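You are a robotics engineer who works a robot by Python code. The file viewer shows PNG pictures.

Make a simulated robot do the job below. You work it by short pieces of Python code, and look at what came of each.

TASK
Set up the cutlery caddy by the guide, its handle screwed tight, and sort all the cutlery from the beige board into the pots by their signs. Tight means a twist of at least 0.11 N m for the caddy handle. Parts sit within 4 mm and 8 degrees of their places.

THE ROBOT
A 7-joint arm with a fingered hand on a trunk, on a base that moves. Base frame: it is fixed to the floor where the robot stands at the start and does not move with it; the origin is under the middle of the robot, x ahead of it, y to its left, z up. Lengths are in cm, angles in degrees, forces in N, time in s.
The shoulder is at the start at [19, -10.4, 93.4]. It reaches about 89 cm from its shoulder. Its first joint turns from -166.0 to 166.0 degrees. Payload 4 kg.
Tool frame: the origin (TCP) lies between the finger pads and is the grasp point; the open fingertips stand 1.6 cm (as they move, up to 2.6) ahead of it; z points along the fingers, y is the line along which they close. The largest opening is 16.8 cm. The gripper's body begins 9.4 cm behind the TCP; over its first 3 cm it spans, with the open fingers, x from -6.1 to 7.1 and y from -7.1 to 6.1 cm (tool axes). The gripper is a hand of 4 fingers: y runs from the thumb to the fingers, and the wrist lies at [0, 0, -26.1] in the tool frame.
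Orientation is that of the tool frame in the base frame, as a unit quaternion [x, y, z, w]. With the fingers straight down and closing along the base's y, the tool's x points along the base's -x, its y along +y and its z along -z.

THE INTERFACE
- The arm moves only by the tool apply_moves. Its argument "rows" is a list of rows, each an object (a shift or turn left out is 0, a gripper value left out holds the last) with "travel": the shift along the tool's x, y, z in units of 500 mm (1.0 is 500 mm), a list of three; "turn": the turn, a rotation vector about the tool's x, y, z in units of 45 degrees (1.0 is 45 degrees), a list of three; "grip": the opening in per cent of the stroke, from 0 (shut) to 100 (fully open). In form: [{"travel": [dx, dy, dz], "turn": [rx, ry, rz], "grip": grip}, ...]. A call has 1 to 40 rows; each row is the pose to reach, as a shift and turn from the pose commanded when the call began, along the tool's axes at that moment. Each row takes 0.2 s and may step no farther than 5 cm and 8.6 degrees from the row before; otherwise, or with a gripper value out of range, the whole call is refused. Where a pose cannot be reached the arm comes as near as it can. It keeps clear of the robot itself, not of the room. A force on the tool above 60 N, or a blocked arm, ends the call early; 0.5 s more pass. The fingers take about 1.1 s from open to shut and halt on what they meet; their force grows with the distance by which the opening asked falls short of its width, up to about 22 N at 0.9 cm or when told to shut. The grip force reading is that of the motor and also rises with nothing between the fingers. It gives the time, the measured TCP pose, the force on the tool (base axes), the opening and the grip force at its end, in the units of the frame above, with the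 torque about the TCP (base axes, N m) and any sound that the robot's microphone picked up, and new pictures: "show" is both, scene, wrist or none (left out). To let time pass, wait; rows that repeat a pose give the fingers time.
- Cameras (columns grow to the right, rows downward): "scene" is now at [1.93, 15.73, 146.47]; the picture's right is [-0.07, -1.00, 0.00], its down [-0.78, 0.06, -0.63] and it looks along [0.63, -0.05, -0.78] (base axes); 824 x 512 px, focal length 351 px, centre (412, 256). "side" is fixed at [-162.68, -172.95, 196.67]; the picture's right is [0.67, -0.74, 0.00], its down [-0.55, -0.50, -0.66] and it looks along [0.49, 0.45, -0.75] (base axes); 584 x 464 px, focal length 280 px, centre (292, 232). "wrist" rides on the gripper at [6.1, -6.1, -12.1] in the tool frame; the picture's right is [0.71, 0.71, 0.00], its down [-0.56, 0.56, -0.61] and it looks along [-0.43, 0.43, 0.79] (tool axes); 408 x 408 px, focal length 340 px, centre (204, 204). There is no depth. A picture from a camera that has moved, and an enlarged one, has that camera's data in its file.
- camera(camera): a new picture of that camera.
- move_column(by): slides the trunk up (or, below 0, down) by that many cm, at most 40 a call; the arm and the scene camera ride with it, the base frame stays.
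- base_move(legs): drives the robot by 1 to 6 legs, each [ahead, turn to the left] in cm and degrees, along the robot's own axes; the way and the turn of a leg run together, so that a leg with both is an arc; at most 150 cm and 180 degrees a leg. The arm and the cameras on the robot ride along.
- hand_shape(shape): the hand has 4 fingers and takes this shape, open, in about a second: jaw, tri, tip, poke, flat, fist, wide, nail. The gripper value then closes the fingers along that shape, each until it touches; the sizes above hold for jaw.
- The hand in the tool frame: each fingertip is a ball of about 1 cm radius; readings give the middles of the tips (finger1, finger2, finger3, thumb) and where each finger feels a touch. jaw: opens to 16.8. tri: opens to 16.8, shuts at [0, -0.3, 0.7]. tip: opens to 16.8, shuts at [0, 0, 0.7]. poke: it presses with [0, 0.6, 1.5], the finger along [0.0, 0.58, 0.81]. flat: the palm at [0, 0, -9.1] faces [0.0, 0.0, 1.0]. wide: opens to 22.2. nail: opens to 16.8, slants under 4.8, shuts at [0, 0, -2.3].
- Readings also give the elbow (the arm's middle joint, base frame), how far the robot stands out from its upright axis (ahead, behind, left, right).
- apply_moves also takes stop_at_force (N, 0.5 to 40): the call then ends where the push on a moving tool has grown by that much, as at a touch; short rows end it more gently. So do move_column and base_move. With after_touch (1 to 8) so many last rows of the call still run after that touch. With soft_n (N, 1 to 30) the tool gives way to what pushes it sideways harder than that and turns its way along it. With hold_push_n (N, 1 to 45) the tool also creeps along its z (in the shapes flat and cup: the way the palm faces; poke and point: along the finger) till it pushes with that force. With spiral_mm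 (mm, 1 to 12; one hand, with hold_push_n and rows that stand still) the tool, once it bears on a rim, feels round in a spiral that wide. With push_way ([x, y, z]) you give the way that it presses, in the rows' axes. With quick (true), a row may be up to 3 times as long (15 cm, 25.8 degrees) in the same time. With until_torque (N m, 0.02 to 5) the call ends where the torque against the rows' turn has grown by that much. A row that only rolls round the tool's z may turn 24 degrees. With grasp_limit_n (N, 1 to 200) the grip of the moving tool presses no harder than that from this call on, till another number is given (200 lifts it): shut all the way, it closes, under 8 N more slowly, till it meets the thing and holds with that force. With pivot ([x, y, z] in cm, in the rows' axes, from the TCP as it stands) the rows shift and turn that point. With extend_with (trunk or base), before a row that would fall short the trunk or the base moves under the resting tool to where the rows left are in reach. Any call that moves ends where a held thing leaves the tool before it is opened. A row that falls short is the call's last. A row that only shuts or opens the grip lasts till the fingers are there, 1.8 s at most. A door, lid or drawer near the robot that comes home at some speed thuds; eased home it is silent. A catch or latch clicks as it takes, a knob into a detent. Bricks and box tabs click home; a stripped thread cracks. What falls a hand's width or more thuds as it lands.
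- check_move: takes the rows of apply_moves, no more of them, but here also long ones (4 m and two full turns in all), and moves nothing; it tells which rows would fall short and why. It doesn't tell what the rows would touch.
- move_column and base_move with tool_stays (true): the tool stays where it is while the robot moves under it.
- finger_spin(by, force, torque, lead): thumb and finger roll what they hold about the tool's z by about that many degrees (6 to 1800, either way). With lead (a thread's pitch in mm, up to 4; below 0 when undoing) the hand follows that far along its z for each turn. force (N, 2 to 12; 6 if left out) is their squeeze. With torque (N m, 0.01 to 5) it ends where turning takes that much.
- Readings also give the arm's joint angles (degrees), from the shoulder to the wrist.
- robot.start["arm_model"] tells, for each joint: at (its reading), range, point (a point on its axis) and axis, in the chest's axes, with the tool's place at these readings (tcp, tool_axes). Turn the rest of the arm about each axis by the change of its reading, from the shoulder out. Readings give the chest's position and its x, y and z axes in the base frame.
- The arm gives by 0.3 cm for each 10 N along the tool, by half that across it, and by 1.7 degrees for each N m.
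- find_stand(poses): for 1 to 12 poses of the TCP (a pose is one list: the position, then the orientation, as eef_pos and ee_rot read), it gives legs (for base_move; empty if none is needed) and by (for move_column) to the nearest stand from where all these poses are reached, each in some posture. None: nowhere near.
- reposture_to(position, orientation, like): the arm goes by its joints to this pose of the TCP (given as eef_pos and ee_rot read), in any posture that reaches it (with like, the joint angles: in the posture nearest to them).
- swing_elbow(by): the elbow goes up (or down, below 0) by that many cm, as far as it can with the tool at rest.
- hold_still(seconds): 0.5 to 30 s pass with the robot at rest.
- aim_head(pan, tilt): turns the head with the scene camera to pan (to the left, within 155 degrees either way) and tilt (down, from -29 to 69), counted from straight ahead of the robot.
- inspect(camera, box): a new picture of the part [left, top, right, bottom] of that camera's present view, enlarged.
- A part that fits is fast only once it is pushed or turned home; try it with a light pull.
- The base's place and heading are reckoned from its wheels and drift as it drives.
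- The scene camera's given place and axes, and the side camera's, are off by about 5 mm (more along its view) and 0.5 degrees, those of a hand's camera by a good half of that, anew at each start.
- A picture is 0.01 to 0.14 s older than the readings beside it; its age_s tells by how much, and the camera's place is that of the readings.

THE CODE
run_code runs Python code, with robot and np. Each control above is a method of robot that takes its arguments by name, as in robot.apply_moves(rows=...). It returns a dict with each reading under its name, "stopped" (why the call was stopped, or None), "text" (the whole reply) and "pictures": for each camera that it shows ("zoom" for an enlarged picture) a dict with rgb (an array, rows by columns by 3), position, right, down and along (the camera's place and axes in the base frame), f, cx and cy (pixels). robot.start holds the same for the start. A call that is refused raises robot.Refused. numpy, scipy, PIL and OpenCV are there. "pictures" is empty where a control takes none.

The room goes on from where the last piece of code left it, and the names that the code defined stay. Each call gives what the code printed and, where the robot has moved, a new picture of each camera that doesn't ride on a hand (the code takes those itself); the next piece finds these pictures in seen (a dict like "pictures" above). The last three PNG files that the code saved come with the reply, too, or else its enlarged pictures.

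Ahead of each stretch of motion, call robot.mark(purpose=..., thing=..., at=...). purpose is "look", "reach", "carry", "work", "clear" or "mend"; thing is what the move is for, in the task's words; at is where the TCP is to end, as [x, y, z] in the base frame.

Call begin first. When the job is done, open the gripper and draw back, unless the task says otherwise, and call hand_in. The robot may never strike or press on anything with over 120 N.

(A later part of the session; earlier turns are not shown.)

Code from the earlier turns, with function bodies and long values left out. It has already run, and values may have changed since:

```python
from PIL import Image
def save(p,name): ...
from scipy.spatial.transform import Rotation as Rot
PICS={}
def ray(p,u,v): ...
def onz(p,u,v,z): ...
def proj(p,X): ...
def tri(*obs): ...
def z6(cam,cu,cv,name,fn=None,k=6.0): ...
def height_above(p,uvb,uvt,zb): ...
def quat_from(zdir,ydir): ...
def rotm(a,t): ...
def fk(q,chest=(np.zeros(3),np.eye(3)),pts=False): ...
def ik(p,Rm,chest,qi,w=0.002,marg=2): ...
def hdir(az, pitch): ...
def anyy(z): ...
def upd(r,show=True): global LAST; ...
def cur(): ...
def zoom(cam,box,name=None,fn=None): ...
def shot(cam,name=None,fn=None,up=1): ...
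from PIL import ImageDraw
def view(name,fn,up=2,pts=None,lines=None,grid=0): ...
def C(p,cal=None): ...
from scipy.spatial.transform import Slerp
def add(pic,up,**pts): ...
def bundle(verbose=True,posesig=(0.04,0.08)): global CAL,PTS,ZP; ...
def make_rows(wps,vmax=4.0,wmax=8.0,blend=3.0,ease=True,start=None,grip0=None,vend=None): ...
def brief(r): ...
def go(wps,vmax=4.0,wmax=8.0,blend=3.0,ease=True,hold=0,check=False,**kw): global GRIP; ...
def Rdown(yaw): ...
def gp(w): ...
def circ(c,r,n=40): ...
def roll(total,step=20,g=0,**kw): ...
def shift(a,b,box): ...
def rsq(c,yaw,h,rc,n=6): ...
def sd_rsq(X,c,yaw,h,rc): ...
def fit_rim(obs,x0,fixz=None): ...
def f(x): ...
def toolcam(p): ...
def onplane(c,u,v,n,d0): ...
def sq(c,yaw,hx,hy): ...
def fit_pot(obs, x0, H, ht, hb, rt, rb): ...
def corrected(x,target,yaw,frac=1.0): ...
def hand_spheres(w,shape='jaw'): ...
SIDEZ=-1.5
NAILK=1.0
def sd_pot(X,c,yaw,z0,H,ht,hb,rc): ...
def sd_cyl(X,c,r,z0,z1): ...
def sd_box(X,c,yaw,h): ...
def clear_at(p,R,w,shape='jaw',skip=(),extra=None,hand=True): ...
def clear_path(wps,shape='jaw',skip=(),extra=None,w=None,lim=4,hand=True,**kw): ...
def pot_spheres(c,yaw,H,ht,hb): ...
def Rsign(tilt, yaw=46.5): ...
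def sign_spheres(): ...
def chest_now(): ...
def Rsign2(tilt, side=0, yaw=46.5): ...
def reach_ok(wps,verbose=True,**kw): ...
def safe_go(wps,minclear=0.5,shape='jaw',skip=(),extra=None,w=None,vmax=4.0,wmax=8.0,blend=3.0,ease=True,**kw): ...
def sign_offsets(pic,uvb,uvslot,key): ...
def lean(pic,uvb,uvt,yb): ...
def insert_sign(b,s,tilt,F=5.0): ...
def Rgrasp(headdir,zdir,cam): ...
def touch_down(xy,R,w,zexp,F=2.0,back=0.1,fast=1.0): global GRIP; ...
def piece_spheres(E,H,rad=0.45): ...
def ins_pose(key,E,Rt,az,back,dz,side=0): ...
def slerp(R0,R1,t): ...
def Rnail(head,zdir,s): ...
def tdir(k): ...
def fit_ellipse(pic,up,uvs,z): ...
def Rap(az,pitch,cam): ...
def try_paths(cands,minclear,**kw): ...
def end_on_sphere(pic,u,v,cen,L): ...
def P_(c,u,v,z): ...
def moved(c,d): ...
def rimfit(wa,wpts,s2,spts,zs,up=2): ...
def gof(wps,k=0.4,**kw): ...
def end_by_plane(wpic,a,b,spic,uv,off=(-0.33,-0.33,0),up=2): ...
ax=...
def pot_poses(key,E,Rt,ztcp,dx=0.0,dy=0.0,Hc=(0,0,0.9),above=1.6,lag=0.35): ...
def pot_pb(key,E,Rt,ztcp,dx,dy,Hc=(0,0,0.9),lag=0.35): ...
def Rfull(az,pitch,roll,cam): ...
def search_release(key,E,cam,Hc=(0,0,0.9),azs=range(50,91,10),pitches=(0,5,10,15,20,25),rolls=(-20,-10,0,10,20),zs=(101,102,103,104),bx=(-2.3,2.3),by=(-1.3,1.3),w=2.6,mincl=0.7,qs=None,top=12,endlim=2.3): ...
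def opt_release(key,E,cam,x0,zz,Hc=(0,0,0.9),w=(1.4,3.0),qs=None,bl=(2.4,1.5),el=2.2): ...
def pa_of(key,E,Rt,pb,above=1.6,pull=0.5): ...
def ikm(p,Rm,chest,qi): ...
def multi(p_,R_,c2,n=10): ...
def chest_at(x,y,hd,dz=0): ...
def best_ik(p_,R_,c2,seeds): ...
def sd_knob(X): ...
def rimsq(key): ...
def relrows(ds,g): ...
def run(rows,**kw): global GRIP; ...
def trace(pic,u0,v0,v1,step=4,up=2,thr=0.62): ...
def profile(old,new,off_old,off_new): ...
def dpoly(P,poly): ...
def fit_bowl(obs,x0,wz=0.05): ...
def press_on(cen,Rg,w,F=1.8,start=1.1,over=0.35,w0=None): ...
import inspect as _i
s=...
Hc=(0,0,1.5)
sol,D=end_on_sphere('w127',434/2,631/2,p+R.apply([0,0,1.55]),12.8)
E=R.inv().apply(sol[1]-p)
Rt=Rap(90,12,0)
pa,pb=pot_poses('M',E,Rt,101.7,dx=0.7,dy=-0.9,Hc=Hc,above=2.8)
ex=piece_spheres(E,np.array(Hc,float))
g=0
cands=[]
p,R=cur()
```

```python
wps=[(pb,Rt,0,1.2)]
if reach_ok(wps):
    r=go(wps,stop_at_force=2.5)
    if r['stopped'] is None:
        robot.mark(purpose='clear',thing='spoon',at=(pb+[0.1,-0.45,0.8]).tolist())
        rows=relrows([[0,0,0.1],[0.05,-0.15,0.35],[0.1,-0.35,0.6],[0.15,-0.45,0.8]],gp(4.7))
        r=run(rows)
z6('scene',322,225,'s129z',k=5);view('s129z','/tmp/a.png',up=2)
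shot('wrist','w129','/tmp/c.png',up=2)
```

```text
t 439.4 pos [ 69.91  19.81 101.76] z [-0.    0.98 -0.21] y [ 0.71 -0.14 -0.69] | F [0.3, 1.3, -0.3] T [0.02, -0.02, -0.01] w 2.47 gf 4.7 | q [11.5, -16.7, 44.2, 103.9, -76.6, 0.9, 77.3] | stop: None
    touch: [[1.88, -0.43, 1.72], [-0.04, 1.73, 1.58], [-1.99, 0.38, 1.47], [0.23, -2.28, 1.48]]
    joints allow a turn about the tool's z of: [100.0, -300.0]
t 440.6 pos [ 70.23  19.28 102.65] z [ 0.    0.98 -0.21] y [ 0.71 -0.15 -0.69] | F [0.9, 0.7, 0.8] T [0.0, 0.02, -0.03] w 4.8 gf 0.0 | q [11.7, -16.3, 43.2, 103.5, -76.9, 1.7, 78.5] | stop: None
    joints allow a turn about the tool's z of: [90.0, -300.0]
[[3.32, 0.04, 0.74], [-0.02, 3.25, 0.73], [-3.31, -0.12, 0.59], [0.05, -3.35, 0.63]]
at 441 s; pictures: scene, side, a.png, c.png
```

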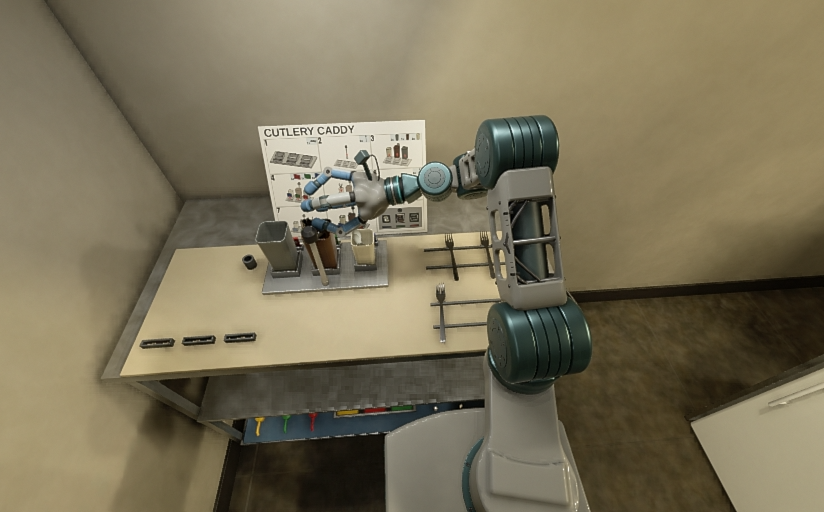

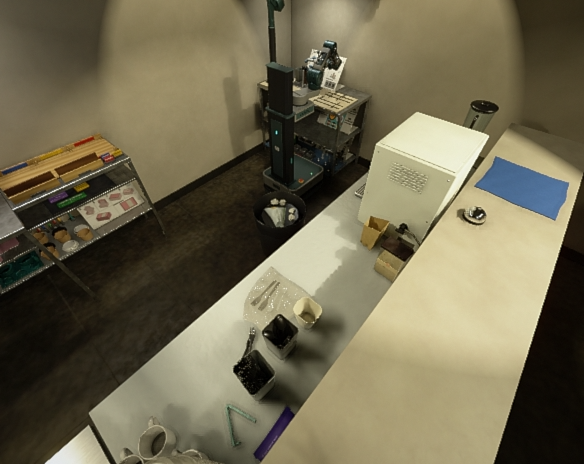

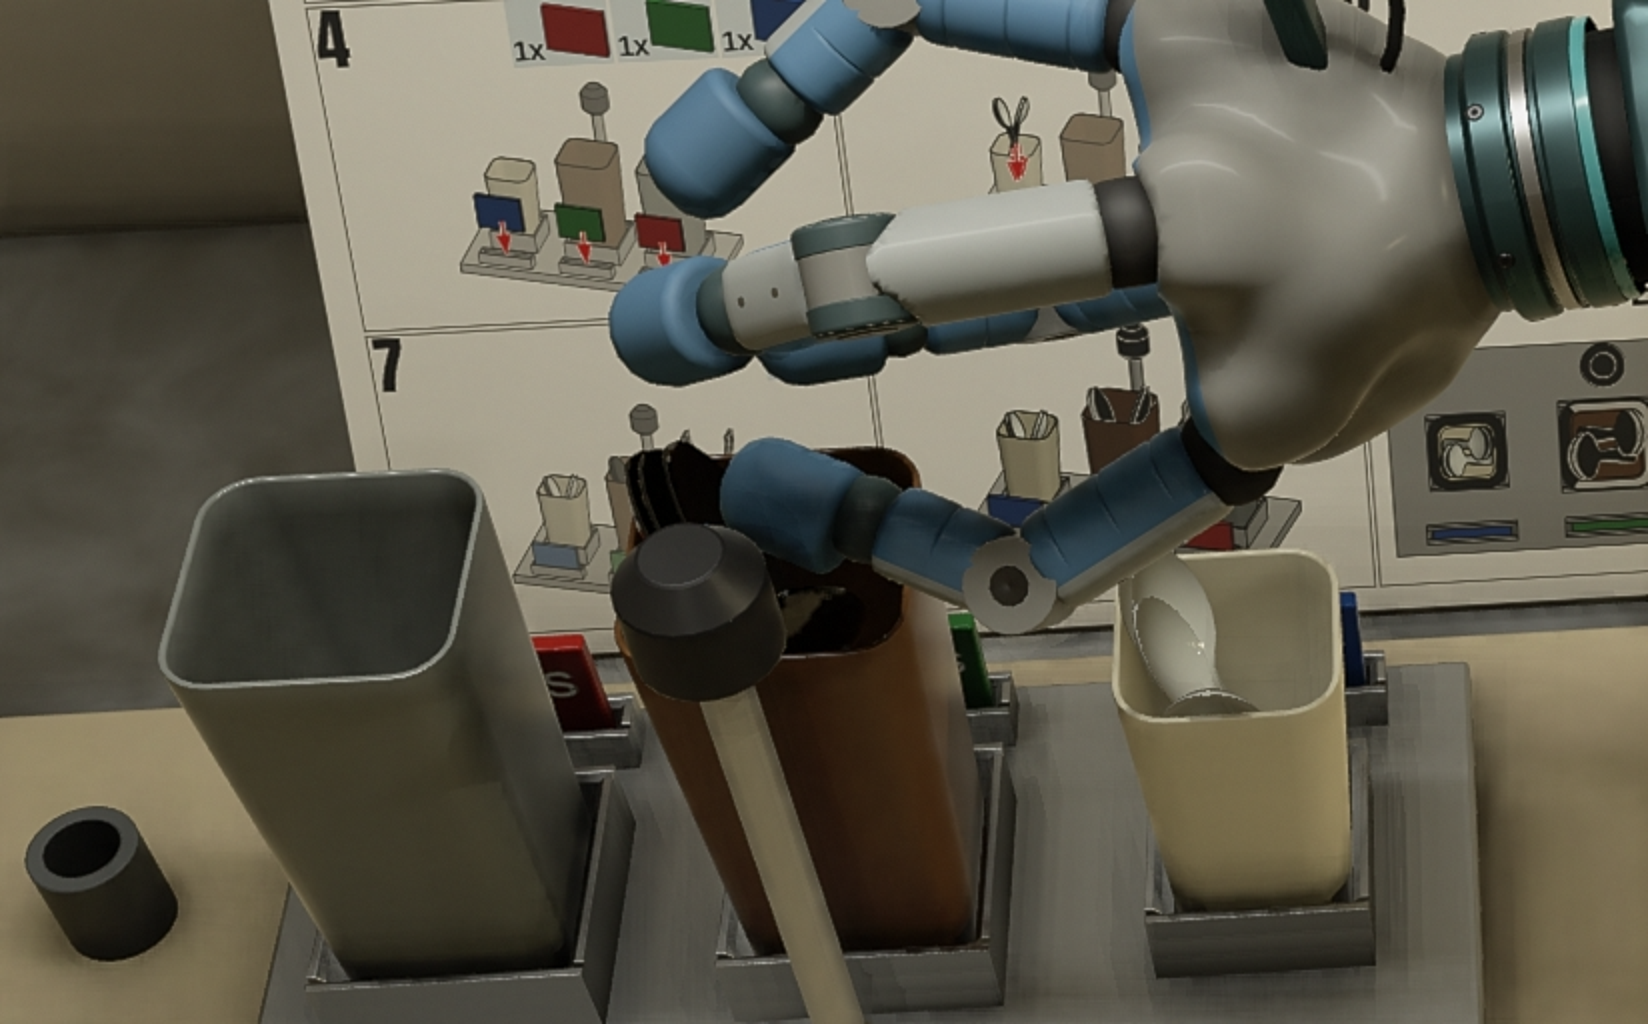

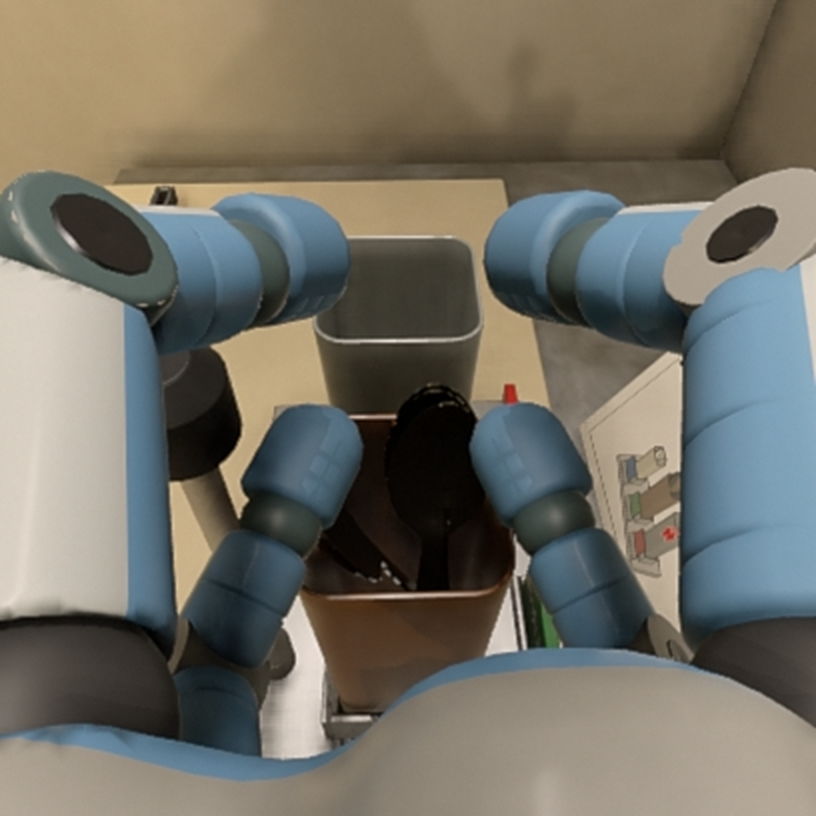

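```python
from collections import Counter
print(Counter([v.get('last',{}).get('shape') for v in PICS.values()]))
print(SIDEZ,NAILK)
seenS={}
for k,v in PICS.items():
    L=v.get('last',{})
    if L.get('shape') not in('jaw',None): print(k,L.get('shape'),L.get('time_s'),L.get('width'),L.get('eef_pos'),L.get('fingertips'),L.get('touch'))
```

```text
Counter({'jaw': 274, None: 11, 'nail': 8})
-1.5 1.0
w47 nail 196.7 16.75 [56.71, 40.84, 89.03] [[11.74, 0.04, -0.65], [-0.03, 9.07, 0.71], [-11.73, 0.04, -0.77], [-0.03, -9.14, 0.66]] None
s47 nail 196.7 16.75 [56.71, 40.84, 89.03] [[11.74, 0.04, -0.65], [-0.03, 9.07, 0.71], [-11.73, 0.04, -0.77], [-0.03, -9.14, 0.66]] None
w48 nail 198.6 4.35 [56.71, 41.29, 85.07] [[12.41, -0.02, -1.3], [-0.03, 3.16, -2.01], [-12.43, -0.1, -1.33], [0.0, -2.75, -2.23]] None
s48 nail 198.6 4.35 [56.71, 41.29, 85.07] [[12.41, -0.02, -1.3], [-0.03, 3.16, -2.01], [-12.43, -0.1, -1.33], [0.0, -2.75, -2.23]] None
w49 nail 199.5 1.94 [56.71, 41.29, 85.08] [[12.41, 0.03, -1.17], [0.07, 2.03, -2.42], [-12.43, -0.1, -1.33], [0.01, -1.85, -2.41]] None
sd49 nail 199.5 1.94 [56.71, 41.29, 85.08] [[12.41, 0.03, -1.17], [0.07, 2.03, -2.42], [-12.43, -0.1, -1.33], [0.01, -1.85, -2.41]] None
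w50 nail 202.5 1.73 [56.74, 41.5, 80.77] [[12.38, -0.03, -1.29], [0.01, 1.76, -2.45], [-12.5, 0.01, -1.31], [-0.02, -1.75, -2.35]] [[12.42, 0.03, -0.46], None, [-12.48, 0.03, -0.46], None]
s50 nail 202.5 1.73 [56.74, 41.5, 80.77] [[12.38, -0.03, -1.29], [0.01, 1.76, -2.45], [-12.5, 0.01, -1.31], [-0.02, -1.75, -2.35]] [[12.42, 0.03, -0.46], None, [-12.48, 0.03, -0.46], None]
at 441 s; pictures: none, as the robot has not moved
```

```python
cw=C(PICS['w115f']);cs=C(PICS['s113f'])
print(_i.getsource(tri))
pairs={'tipL':((768,168),(430,246)),'tipR':((750,377),(501,242)),'rootL':((415,108),(432,358)),'rootR':((430,390),(533,355))}
for k,(a,b) in pairs.items():
    print(k,tri([(cw,a[0]/2,a[1]/2),(cs,b[0]/2,b[1]/2)]) if True else 0)
```

```text
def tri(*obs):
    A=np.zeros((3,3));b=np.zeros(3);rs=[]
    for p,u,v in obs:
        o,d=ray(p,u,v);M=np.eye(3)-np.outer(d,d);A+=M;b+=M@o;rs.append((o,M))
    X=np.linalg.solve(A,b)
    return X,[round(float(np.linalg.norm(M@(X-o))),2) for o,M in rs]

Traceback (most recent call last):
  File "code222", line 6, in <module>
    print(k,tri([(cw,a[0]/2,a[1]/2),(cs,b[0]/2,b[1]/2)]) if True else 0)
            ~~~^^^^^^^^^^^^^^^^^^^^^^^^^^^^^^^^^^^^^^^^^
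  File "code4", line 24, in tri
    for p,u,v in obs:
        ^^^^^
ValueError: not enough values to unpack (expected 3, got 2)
at 441 s; pictures: none, as the robot has not moved
```

```python
for k,(a,b) in pairs.items():
    X,e=tri((cw,a[0]/2,a[1]/2),(cs,b[0]/2,b[1]/2));print(k,X.round(2),e)
# symmetric outline in the wrist picture alone, for a guess of the axis y0
top=np.array([(0,224),(60,222),(105,213),(165,196),(243,141),(345,113),(415,108),(520,117),(640,138),(700,152),(768,165)],float)
bot=np.array([(0,309),(90,309),(175,326),(260,368),(360,386),(430,390),(520,388),(600,387),(750,385)],float)
def prof(y0,slope=0.0):
    out=[]
    for u,v in top[1:]:
        o,d=ray(cw,u/2,v/2);best=None
        for z in np.arange(81.3,83.6,0.01):
            X=o+d*(z-o[2])/d[2];ya=y0+slope*(X[0]-76);M=np.array([X[0],2*ya-X[1],z]);uv=proj(cw,M)*2
            e=abs(uv[1]-np.interp(uv[0],bot[:,0],bot[:,1]))
            if best is None or e<best[0]: best=(e,X[0],X[1]-ya,z)
        out.append(best[1:])
    return np.array(out)
for y0 in(-11.6,-11.7,-11.8): print(y0,prof(y0,0.015).round(2).tolist())
print('rail',P_(cw,172,50,81.95),P_(cw,228,50,81.95))
```

```text
tipL [ 78.96 -10.91  82.76] [0.04, 0.04]
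tipR [ 79.02 -12.55  82.75] [0.03, 0.03]
rootL [ 76.04 -10.69  82.21] [0.04, 0.04]
rootR [ 76.17 -13.02  82.05] [0.05, 0.05]
-11.6 [[73.35, 0.22, 83.59], [73.73, 0.3, 83.59], [74.24, 0.44, 83.59], [74.89, 0.85, 83.58], [75.67, 1.03, 83.4], [76.21, 1.06, 83.34], [77.02, 1.02, 83.35], [77.95, 0.92, 83.49], [78.41, 0.86, 83.59], [78.92, 0.78, 83.59]]
-11.7 [[73.35, 0.32, 83.59], [73.72, 0.39, 83.55], [74.19, 0.5, 83.43], [74.8, 0.87, 83.18], [75.59, 1.06, 82.99], [76.14, 1.09, 82.93], [76.98, 1.05, 82.94], [77.94, 0.95, 83.09], [78.41, 0.89, 83.21], [78.93, 0.83, 83.31]]
-11.8 [[73.24, 0.34, 83.27], [73.59, 0.4, 83.16], [74.08, 0.52, 83.03], [74.7, 0.89, 82.77], [75.52, 1.09, 82.58], [76.08, 1.12, 82.52], [76.94, 1.08, 82.52], [77.93, 0.98, 82.68], [78.41, 0.91, 82.8], [78.95, 0.85, 82.9]]
rail [ 73.92 -10.41  81.95] [ 74.41 -10.4   81.95]
at 441 s; pictures: none, as the robot has not moved
```

```python
def crop(name,box2,fn,k=4,gain=1.0,grid=20):
    im=Image.fromarray(np.clip(255*(PICS[name]['rgb']/255.)**(1/gain),0,255).astype(np.uint8))
    l,t,r_,b=box2;im=im.resize((int((r_-l)*k),int((b-t)*k)),Image.BICUBIC,box=(l/2,t/2,r_/2,b/2));d=ImageDraw.Draw(im)
    for u in range(int(np.ceil(l/grid))*grid,r_,grid): d.line([(u-l)*k,0,(u-l)*k,8],fill=(255,0,0));d.text(((u-l)*k+2,8),str(u),fill=(255,0,0))
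    for v in range(int(np.ceil(t/grid))*grid,b,grid): d.line([0,(v-t)*k,8,(v-t)*k],fill=(255,0,0));d.text((10,(v-t)*k-4),str(v),fill=(255,0,0))
    im.save(fn)
crop('s113f',(390,220,630,500),'/tmp/a.png',k=4,gain=1.8)
crop('w115f',(0,60,800,440),'/tmp/b.png',k=2,gain=1.8,grid=50)
view('w115','/tmp/c.png',up=2)
```

```text
at 441 s; pictures: a.png, b.png, c.png
```

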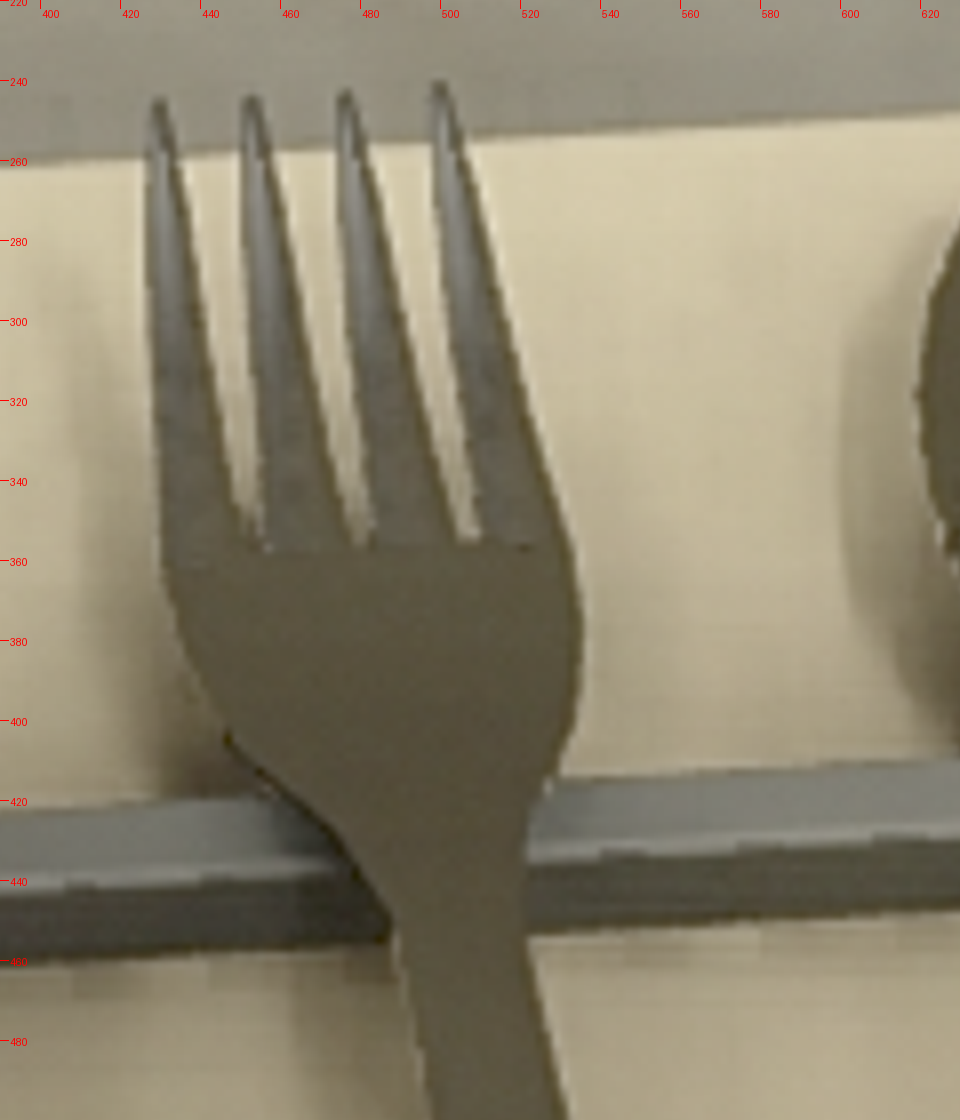

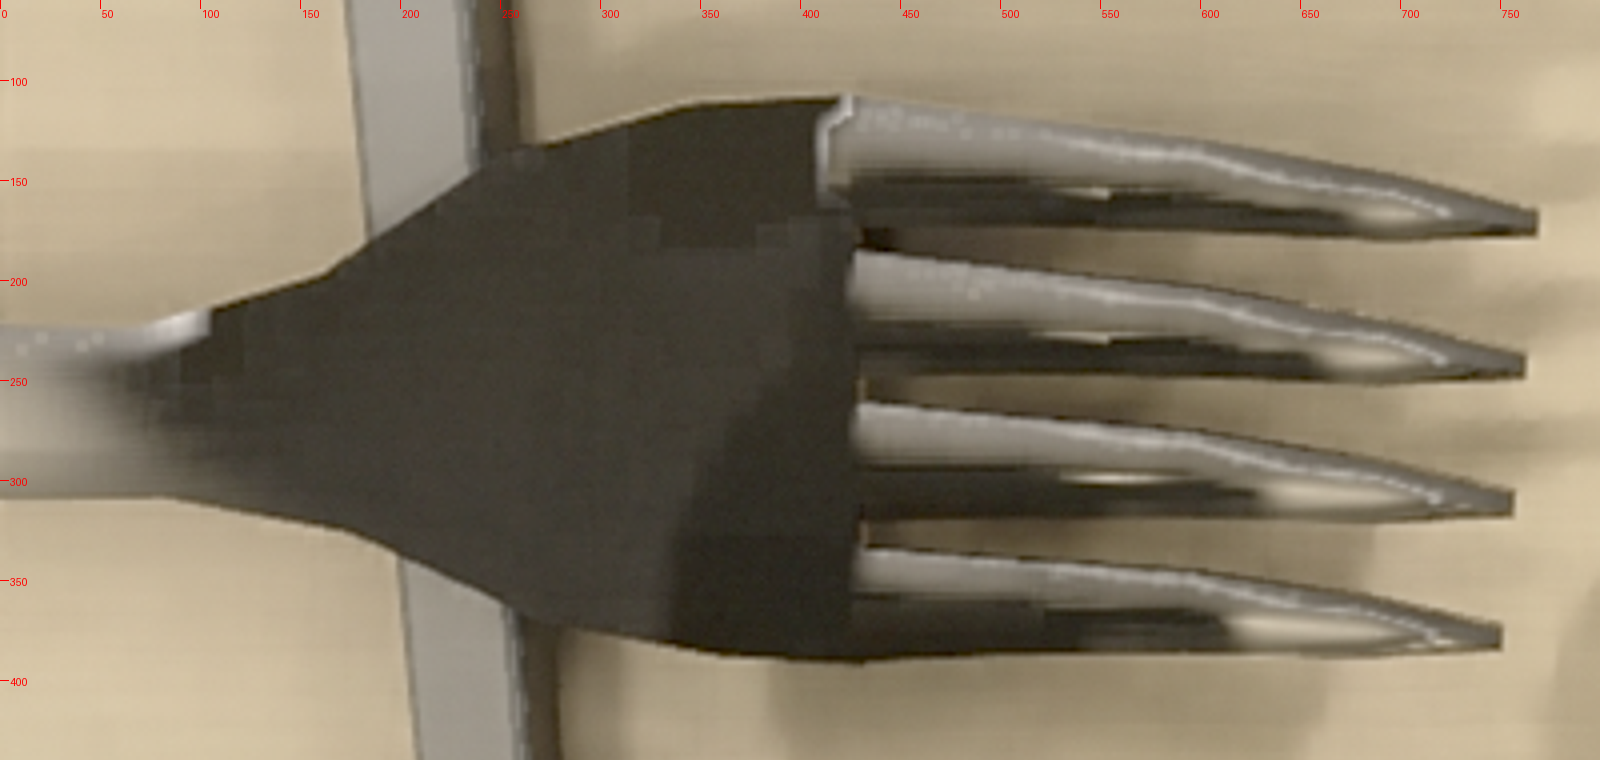

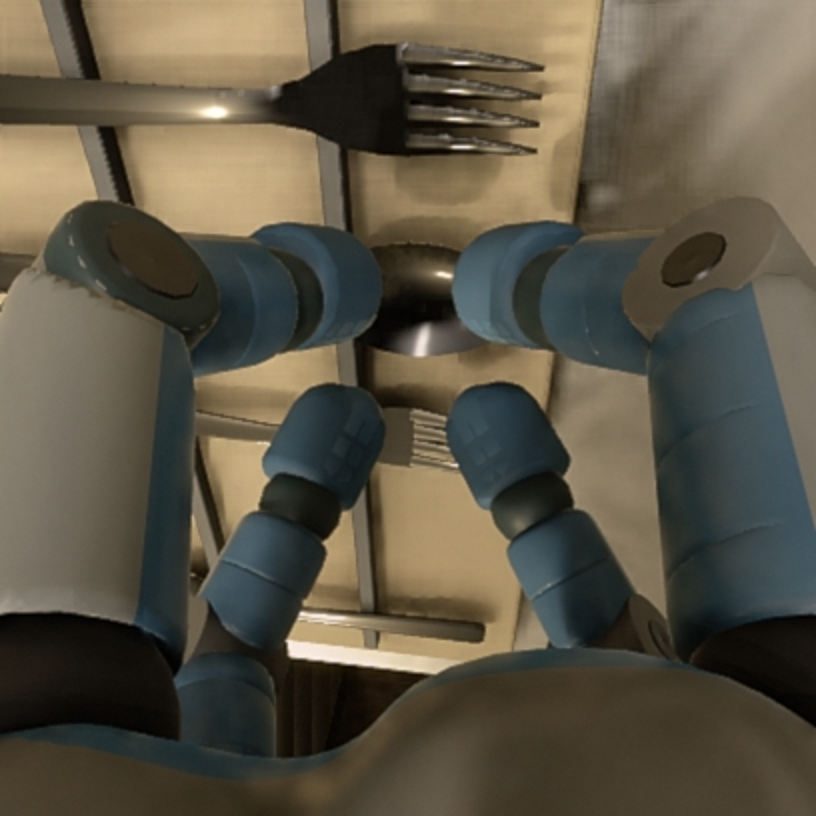

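```python
print('rail scene',P_(cs,400,421,81.95),P_(cs,400,441,81.95),P_(cs,400,461,81.25),'| wrist',P_(cw,174,70,81.95),P_(cw,235,70,81.95),P_(cw,257,70,81.25))
W=[((75,221),(88,309)),((162,196),(178,326)),((250,137),(265,370)),((345,112),(355,386)),((422,108),(430,390)),((768,170),(750,378))]
S=[((488,449),(522,447)),((473,430),(523,424)),((447,404),(533,402)),((435,380),(536,377)),((431,360),(532,356)),((430,245),(500,241))]
for w_,s_ in zip(W,S):
    A,ea=tri((cw,w_[0][0]/2,w_[0][1]/2),(cs,s_[0][0]/2,s_[0][1]/2));B,eb=tri((cw,w_[1][0]/2,w_[1][1]/2),(cs,s_[1][0]/2,s_[1][1]/2))
    print(((A+B)/2).round(2),'half',round((A[1]-B[1])/2,2),'dz',round(A[2]-B[2],2),ea,eb)
# hand data from the three good grips
for k in('w110','w127'):
    L=PICS[k]['last'];print(k,L['width'],L['fingertips'],L['touch'])
# all logged touches: distance of the touch from its tip's middle
rows=[]
for k,v in PICS.items():
    L=v.get('last',{})
    if L.get('shape')=='jaw' and L.get('touch') and L.get('time_s',0)>200:
        for i,(t,f) in enumerate(zip(L['touch'],L['fingertips'])):
            if t is None: continue
            e=np.array([(1,0),(0,1),(-1,0),(0,-1)][i]);n=np.array([-e[1],e[0]])
            rows.append((L['time_s'],i,round(float(np.array(f[:2])@e),2),f[2],round(float((np.array(t[:2])-f[:2])@e),2),round(float((np.array(t[:2])-f[:2])@n),2),round(t[2]-f[2],2)))
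rows=sorted(set(rows));print(len(rows))
import matplotlib;matplotlib.use('Agg');import matplotlib.pyplot as plt
A=np.array(rows);fig,ax=plt.subplots(1,2,figsize=(14,7))
s=ax[0].scatter(A[:,4],A[:,6],c=A[:,2],cmap='jet');plt.colorbar(s);ax[0].invert_yaxis();ax[0].set_aspect('equal');ax[0].grid()
ax[1].scatter(A[:,5],A[:,6],c=A[:,2],cmap='jet');ax[1].invert_yaxis();ax[1].set_aspect('equal');ax[1].grid()
plt.savefig('/tmp/a.png');plt.close()
```

```text
rail scene [74.43 -9.77 81.95] [73.85 -9.71 81.95] [73.85 -9.76 81.25] | wrist [ 73.93 -10.56  81.95] [ 74.46 -10.54  81.95] [ 74.49 -10.65  81.25]
[ 73.11 -11.98  82.48] half 0.37 dz 0.01 [0.06, 0.06] [0.05, 0.05]
[ 73.87 -11.95  82.3 ] half 0.55 dz -0.06 [0.08, 0.08] [0.05, 0.05]
[ 74.65 -11.88  82.23] half 0.97 dz 0.05 [0.08, 0.08] [0.08, 0.08]
[ 75.46 -11.86  82.12] half 1.14 dz 0.06 [0.07, 0.07] [0.06, 0.06]
[ 76.12 -11.85  82.06] half 1.16 dz 0.07 [0.05, 0.05] [0.06, 0.06]
[ 78.99 -11.73  82.79] half 0.81 dz 0.01 [0.04, 0.04] [0.04, 0.04]
w110 2.3 [[2.05, -0.08, 0.46], [-0.02, 1.8, 0.48], [-2.08, 0.02, 0.5], [0.04, -1.8, 0.61]] [[2.05, 0.41, 1.48], [0.03, 1.91, 1.51], [-2.05, -0.11, 1.58], [-0.18, -1.8, 1.53]]
w127 2.42 [[1.93, 0.01, 0.72], [-0.1, 1.8, 0.73], [-1.78, -0.02, 0.57], [0.05, -2.16, 0.66]] [[2.02, -0.41, 1.59], [-0.14, 1.88, 1.66], [-2.0, 0.48, 1.47], [0.2, -2.2, 1.5]]
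139
Traceback (most recent call last):
  File "code225", line 21, in <module>
    import matplotlib;matplotlib.use('Agg');import matplotlib.pyplot as plt
    ^^^^^^^^^^^^^^^^^
ModuleNotFoundError: No module named 'matplotlib'
at 441 s; pictures: none, as the robot has not moved
```

```python
Ef=np.array([-9.3,-9.3,2.0]);Hcf=(0,0,1.7)
out=search_release('L',Ef,1,Hc=Hcf,azs=range(20,91,10),pitches=(10,15,20,25,30),rolls=(0,),zs=(100.5,101,101.5,102,103,104),bx=(-1.5,1.5),by=(-1.5,1.5),w=3.6,mincl=0.8,qs=[45,-70,45,80,-30,0,20],top=40)
```

```text
az 20 pitch 10 roll 0 cl 1.0 tcp [ 67.9  30.1 100.5] end [-1.9 -0.7 87.2] bowl 0.0 0.0 q [  39 -121   63   64   63   -7   78]
az 20 pitch 15 roll 0 cl 0.9 tcp [ 68.7  31.6 100.5] end [-2.2  0.4 87.3] bowl 0.8 1.5 q [  32 -114   59   66   60   -2   76]
az 30 pitch 10 roll 0 cl 0.8 tcp [ 68.   31.4 102. ] end [-1.7  0.5 88.7] bowl 0.0 1.5 q [  47 -124   57   70   49  -15   73]
az 30 pitch 20 roll 0 cl 0.9 tcp [ 69.6  31.4 103. ] end [-2.2 -0.6 90. ] bowl 1.5 1.5 q [  38 -112   47   76   42   -4   68]
az 90 pitch 15 roll 0 cl 1.3 tcp [ 71.   30.6 104. ] end [ 1.5 -1.6 90.8] bowl 1.5 1.5 q [ 33 -61  55  65 -58  -1  19]
az 30 pitch 15 roll 0 cl 1.1 tcp [ 68.8  31.4 104. ] end [-1.9 -0.1 90.8] bowl 0.8 1.5 q [  42 -118   50   74   46   -9   70]
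az 90 pitch 10 roll 0 cl 0.9 tcp [ 71.   30.5 104. ] end [ 1.5 -0.5 90.7] bowl 1.5 1.5 q [ 35 -62  59  64 -61  -6  16]
az 40 pitch 20 roll 0 cl 0.8 tcp [ 69.8  31.2 104. ] end [-1.7 -1.2 91. ] bowl 1.5 1.5 q [  43 -110   41   83   27  -11   61]
at 441 s; pictures: none, as the robot has not moved
```

```python
def chain(poses,step=6.0,wst=15.0):
    p0,R0=cur();P=[(p0,R0)]+poses;rows=[];prev=np.zeros(3);idx=[]
    for (a,Ra),(b,Rb) in zip(P[:-1],P[1:]):
        n=int(max(1,np.ceil(max(np.linalg.norm(b-a)/step,np.degrees((Ra.inv()*Rb).magnitude())/wst))))
        for t in np.arange(1,n+1)/n:
            p=a*(1-t)+b*t;R=Ra*Rot.from_rotvec((Ra.inv()*Rb).as_rotvec()*t)
            rv=(R0.inv()*R).as_rotvec();an=np.linalg.norm(rv)
            if an>1e-6: rv=min([rv,rv/an*(an-2*np.pi)],key=lambda z:np.linalg.norm(z-prev))
            prev=rv;rows.append(dict(travel=(R0.inv().apply(p-p0)/50).tolist(),turn=(np.degrees(rv)/45).tolist(),grip=20))
        idx.append(len(rows))
    print(idx);print(robot.check_move(rows=rows)['text'][:700])
p,R=cur()
Rg=Rap(2.3,96,1);zd=Rg.apply([0,0,1]);cenH=np.array([76.87,-11.82,81.76]);pg=cenH-1.58*zd;ph=pg-2.6*zd
Rt=Rap(20,10,1)
pa,pb=pot_poses('L',Ef,Rt,100.6,dx=-0.3,dy=0.2,Hc=Hcf,above=2.0)
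print({k:round(v,1) for k,v in clear_at(pb,Rt,3.6).items() if v<3})
Rm=Slerp([0,1],Rot.from_quat([Rap(90,15,0).as_quat(),Rg.as_quat()]))
P1=[(p+[0.2,-2.5,2.5],Rap(90,15,0)),(np.array([71,2,102.]),Rm(0.45)),(ph+[-0.5,3,5],Rm(0.92)),(pg,Rg)]
P2=[(pg+[0,0,5],Rg),(np.array([72,-3,100.]),Rap(15,70,1)),(np.array([69,14,111.]),Rap(22,35,1)),(pa+[0,-3,0.5],Rap(21,14,1)),(pa,Rt),(pb,Rt)]
chain(P1+P2,step=8,wst=18)
```

```text
tilt 8.7 end at release [-1.1 -0.1 87.3] pa [ 69.5  31.  111.1] pb [ 68.7  30.7 100.6]
{'rod': 2.2, 'knob': 1.5, 'brown': 1.1, 'grey': 0.9, 'spoons': 1.8}
[1, 3, 6, 8, 9, 11, 14, 16, 17, 19]
every row is in reach
fingertips at the last pose, as now bent (base frame): [[68.8, 33.3, 102.8], [70.4, 29.0, 102.7], [69.5, 28.7, 98.2], [67.9, 33.0, 98.2]]
at 441 s; pictures: scene, side
```

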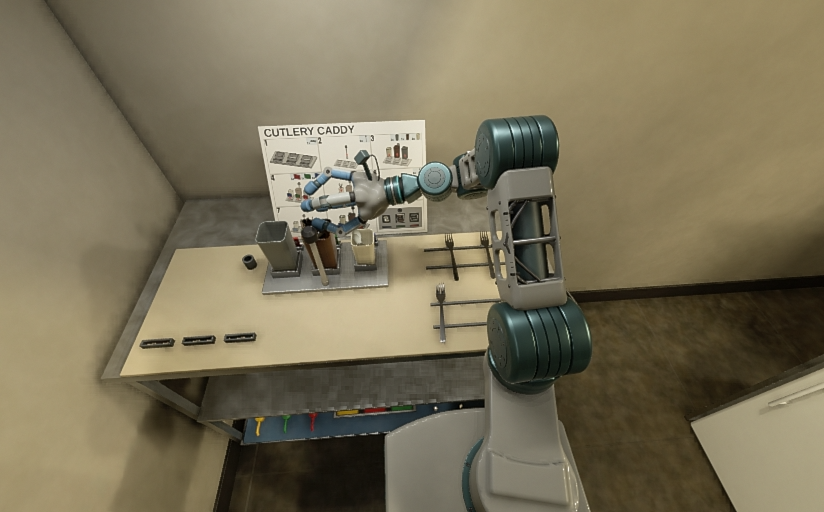

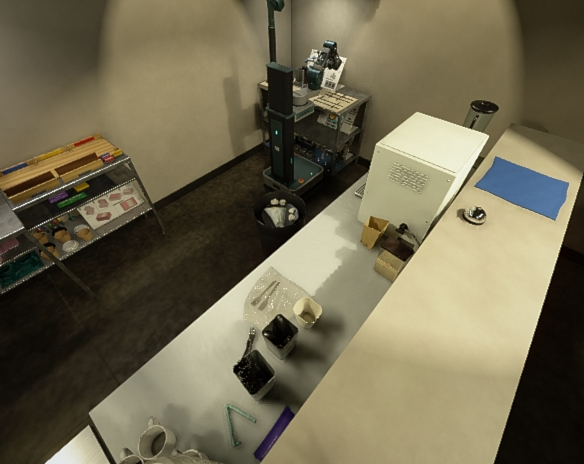

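```python
wps=[(p+[0.2,-2.5,2.5],Rap(90,15,0),gp(4.0),2.0),(np.array([71,3,102.]),Rm(0.45),gp(2.85)),(ph+[-0.5,2.5,5],Rm(0.92),gp(2.85)),(ph,Rg,gp(2.85),2.0)]
robot.mark(purpose='reach',thing='fork',at=pg.tolist())
r=safe_go(wps,minclear=0.3)
shot('wrist','w130','/tmp/c.png',up=2)
z6('wrist',204,150,'w130z',k=3);view('w130z','/tmp/a.png',up=2)
z6('scene',322,235,'s130z',k=6);view('s130z','/tmp/b.png',up=2)
```

```text
15 rows; clearances: {'table': (2.8, 14), 'guide': (2.6, 14), 'rod': (2.6, 0), 'knob': (1.4, 0), 'brown': (3.1, 0), 'spoons': (0.9, 0)}
t 443.9 pos [ 77.   -11.85  85.67] z [-0.11 -0.   -0.99] y [ 0.73 -0.68 -0.08] | F [0.5, -0.2, 0.6] T [0.0, -0.01, -0.01] w 2.97 gf 0.1 | q [18.0, -25.3, 42.9, 82.2, -1.9, 61.2, 53.1] | stop: None
    joints allow a turn about the tool's z of: [130.0, -230.0]
at 444 s; pictures: scene, side, c.png, a.png, b.png
```

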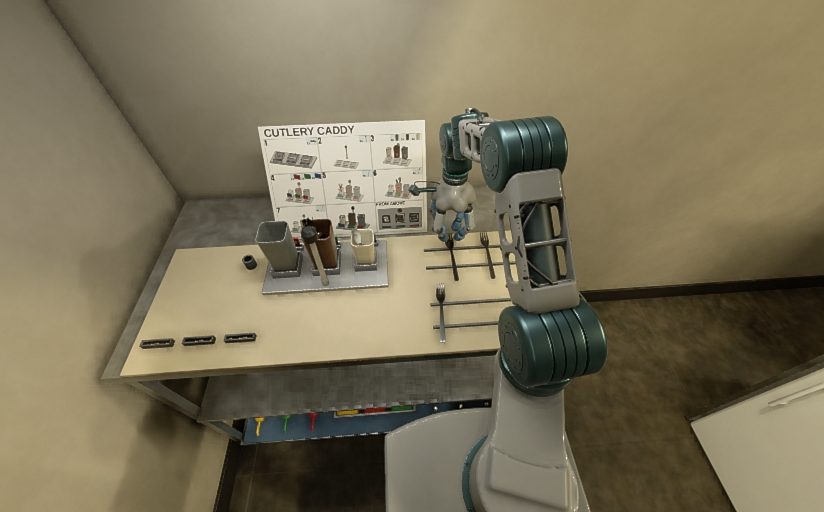

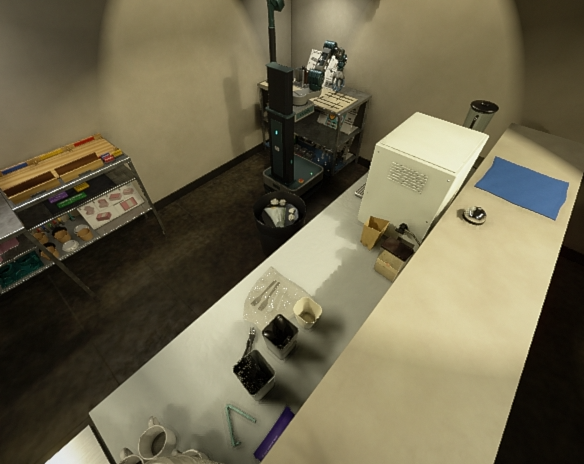

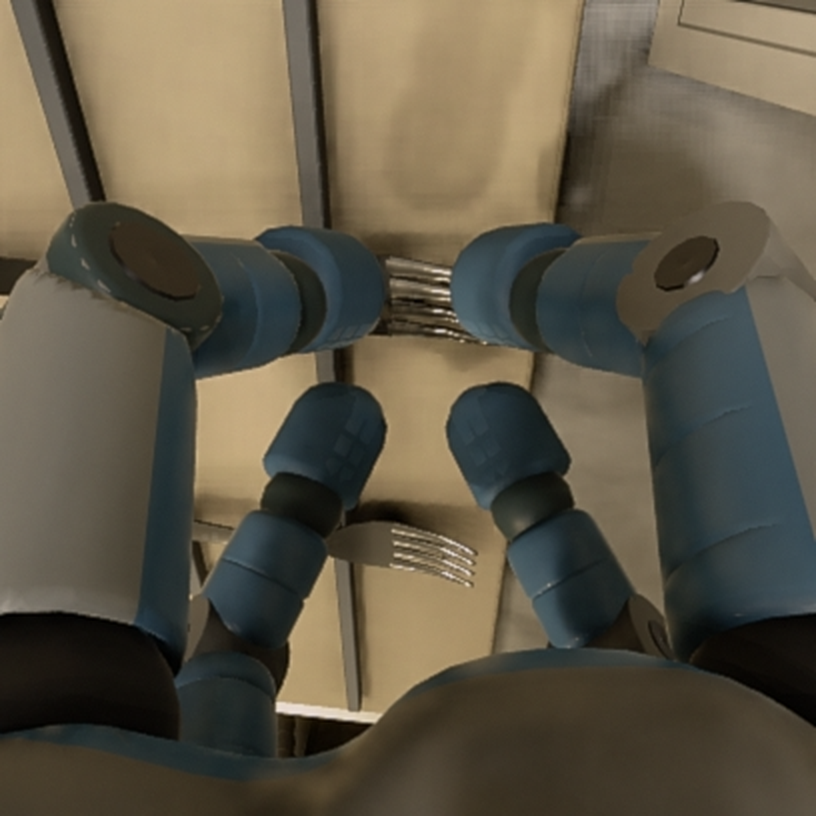

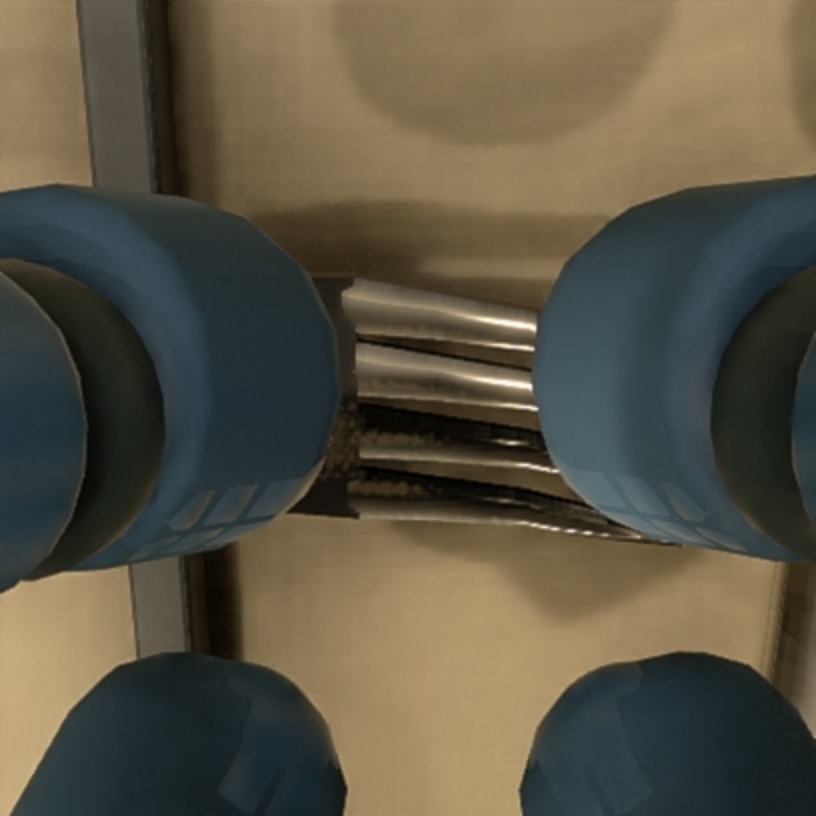

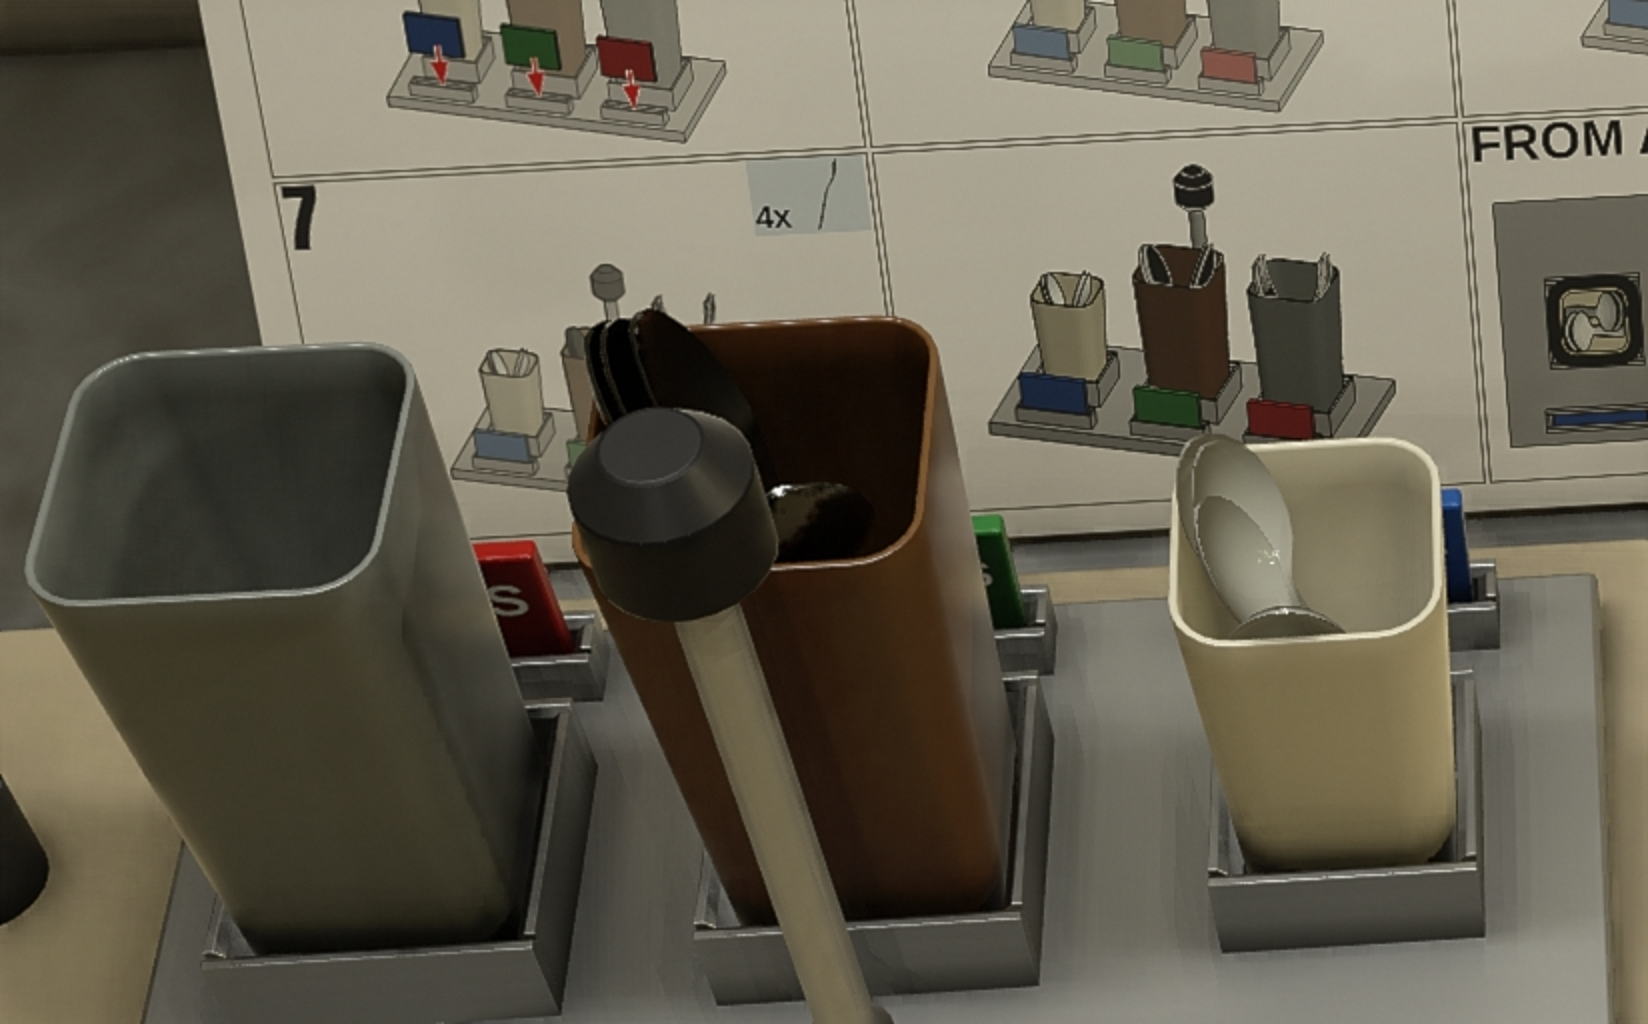

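```python
c2=C(PICS['w130z'])
print('rootL',tri((c2,354/2,278/2),(cw,422/2,108/2)),'rootR',tri((c2,359/2,519/2),(cw,430/2,390/2)),'tipR',tri((c2,683/2,544/2),(cw,750/2,380/2)))
print(P_(c2,354,278,81.95),P_(c2,359,519,82.08),'rail',P_(c2,88,120,81.95),P_(c2,148,120,81.95),P_(c2,186,620,81.95))
z6('wrist',202,275,'w130f',k=4.5);view('w130f','/tmp/a.png',up=2)
```

```text
rootL (array([ 76.06, -10.8 ,  81.74]), [0.04, 0.04]) rootR (array([ 76.17, -13.14,  81.82]), [0.03, 0.03]) tipR (array([ 79.08, -12.69,  82.46]), [0.04, 0.04])
[ 76.13 -10.7   81.95] [ 76.23 -12.97  82.08] rail [73.93 -9.51 81.95] [74.43 -9.47 81.95] [ 74.58 -14.36  81.95]
at 444 s; pictures: a.png
```

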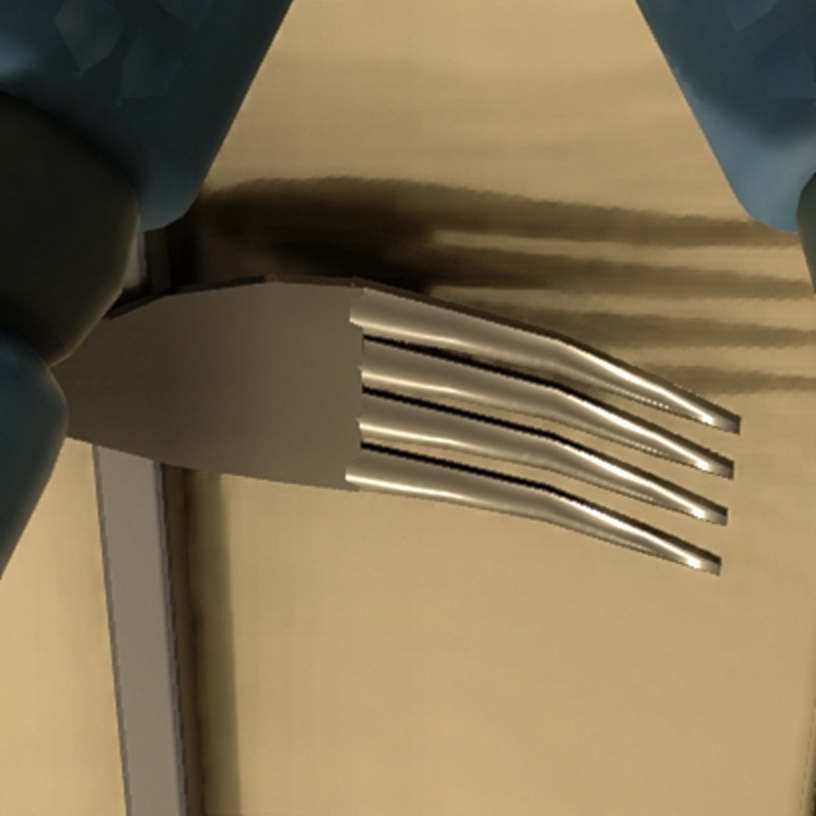

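```python
cen=np.array([76.9,-11.83,81.78])
r=press_on(cen,Rg,2.85,start=1.3,over=0.3)
z6('wrist',204,165,'w131z',k=3);view('w131z','/tmp/a.png',up=2)
z6('scene',455,255,'s131z',k=6);view('s131z','/tmp/c.png',up=2)
```

```text
t 447.4 pos [ 77.07 -11.69  83.21] z [-0.1  -0.   -0.99] y [ 0.73 -0.68 -0.07] | F [0.2, 0.4, -0.5] T [0.0, 0.05, 0.0] w 2.97 gf 0.0 | q [18.0, -25.7, 45.5, 83.3, -1.3, 56.9, 52.5] | stop: stopped in row 12: the force on the tool changed by as much as was asked; the commanded pose now lies on the row's line, as far along as the tool got
    touch: [[2.46, 0.55, 1.76], -, -, -]
    joints allow a turn about the tool's z of: [130.0, -230.0]
    stopped in row 12: the force on the tool changed by as much as was asked; the commanded pose now lies on the row's line, as far along as the tool got
[[2.36, -0.01, 0.69], [-0.12, 2.43, 0.6], [-2.36, -0.05, 0.72], [-0.01, -2.32, 0.65]] planned [ 77.06 -11.82  83.32]
at 447 s; pictures: scene, side, a.png, c.png
```

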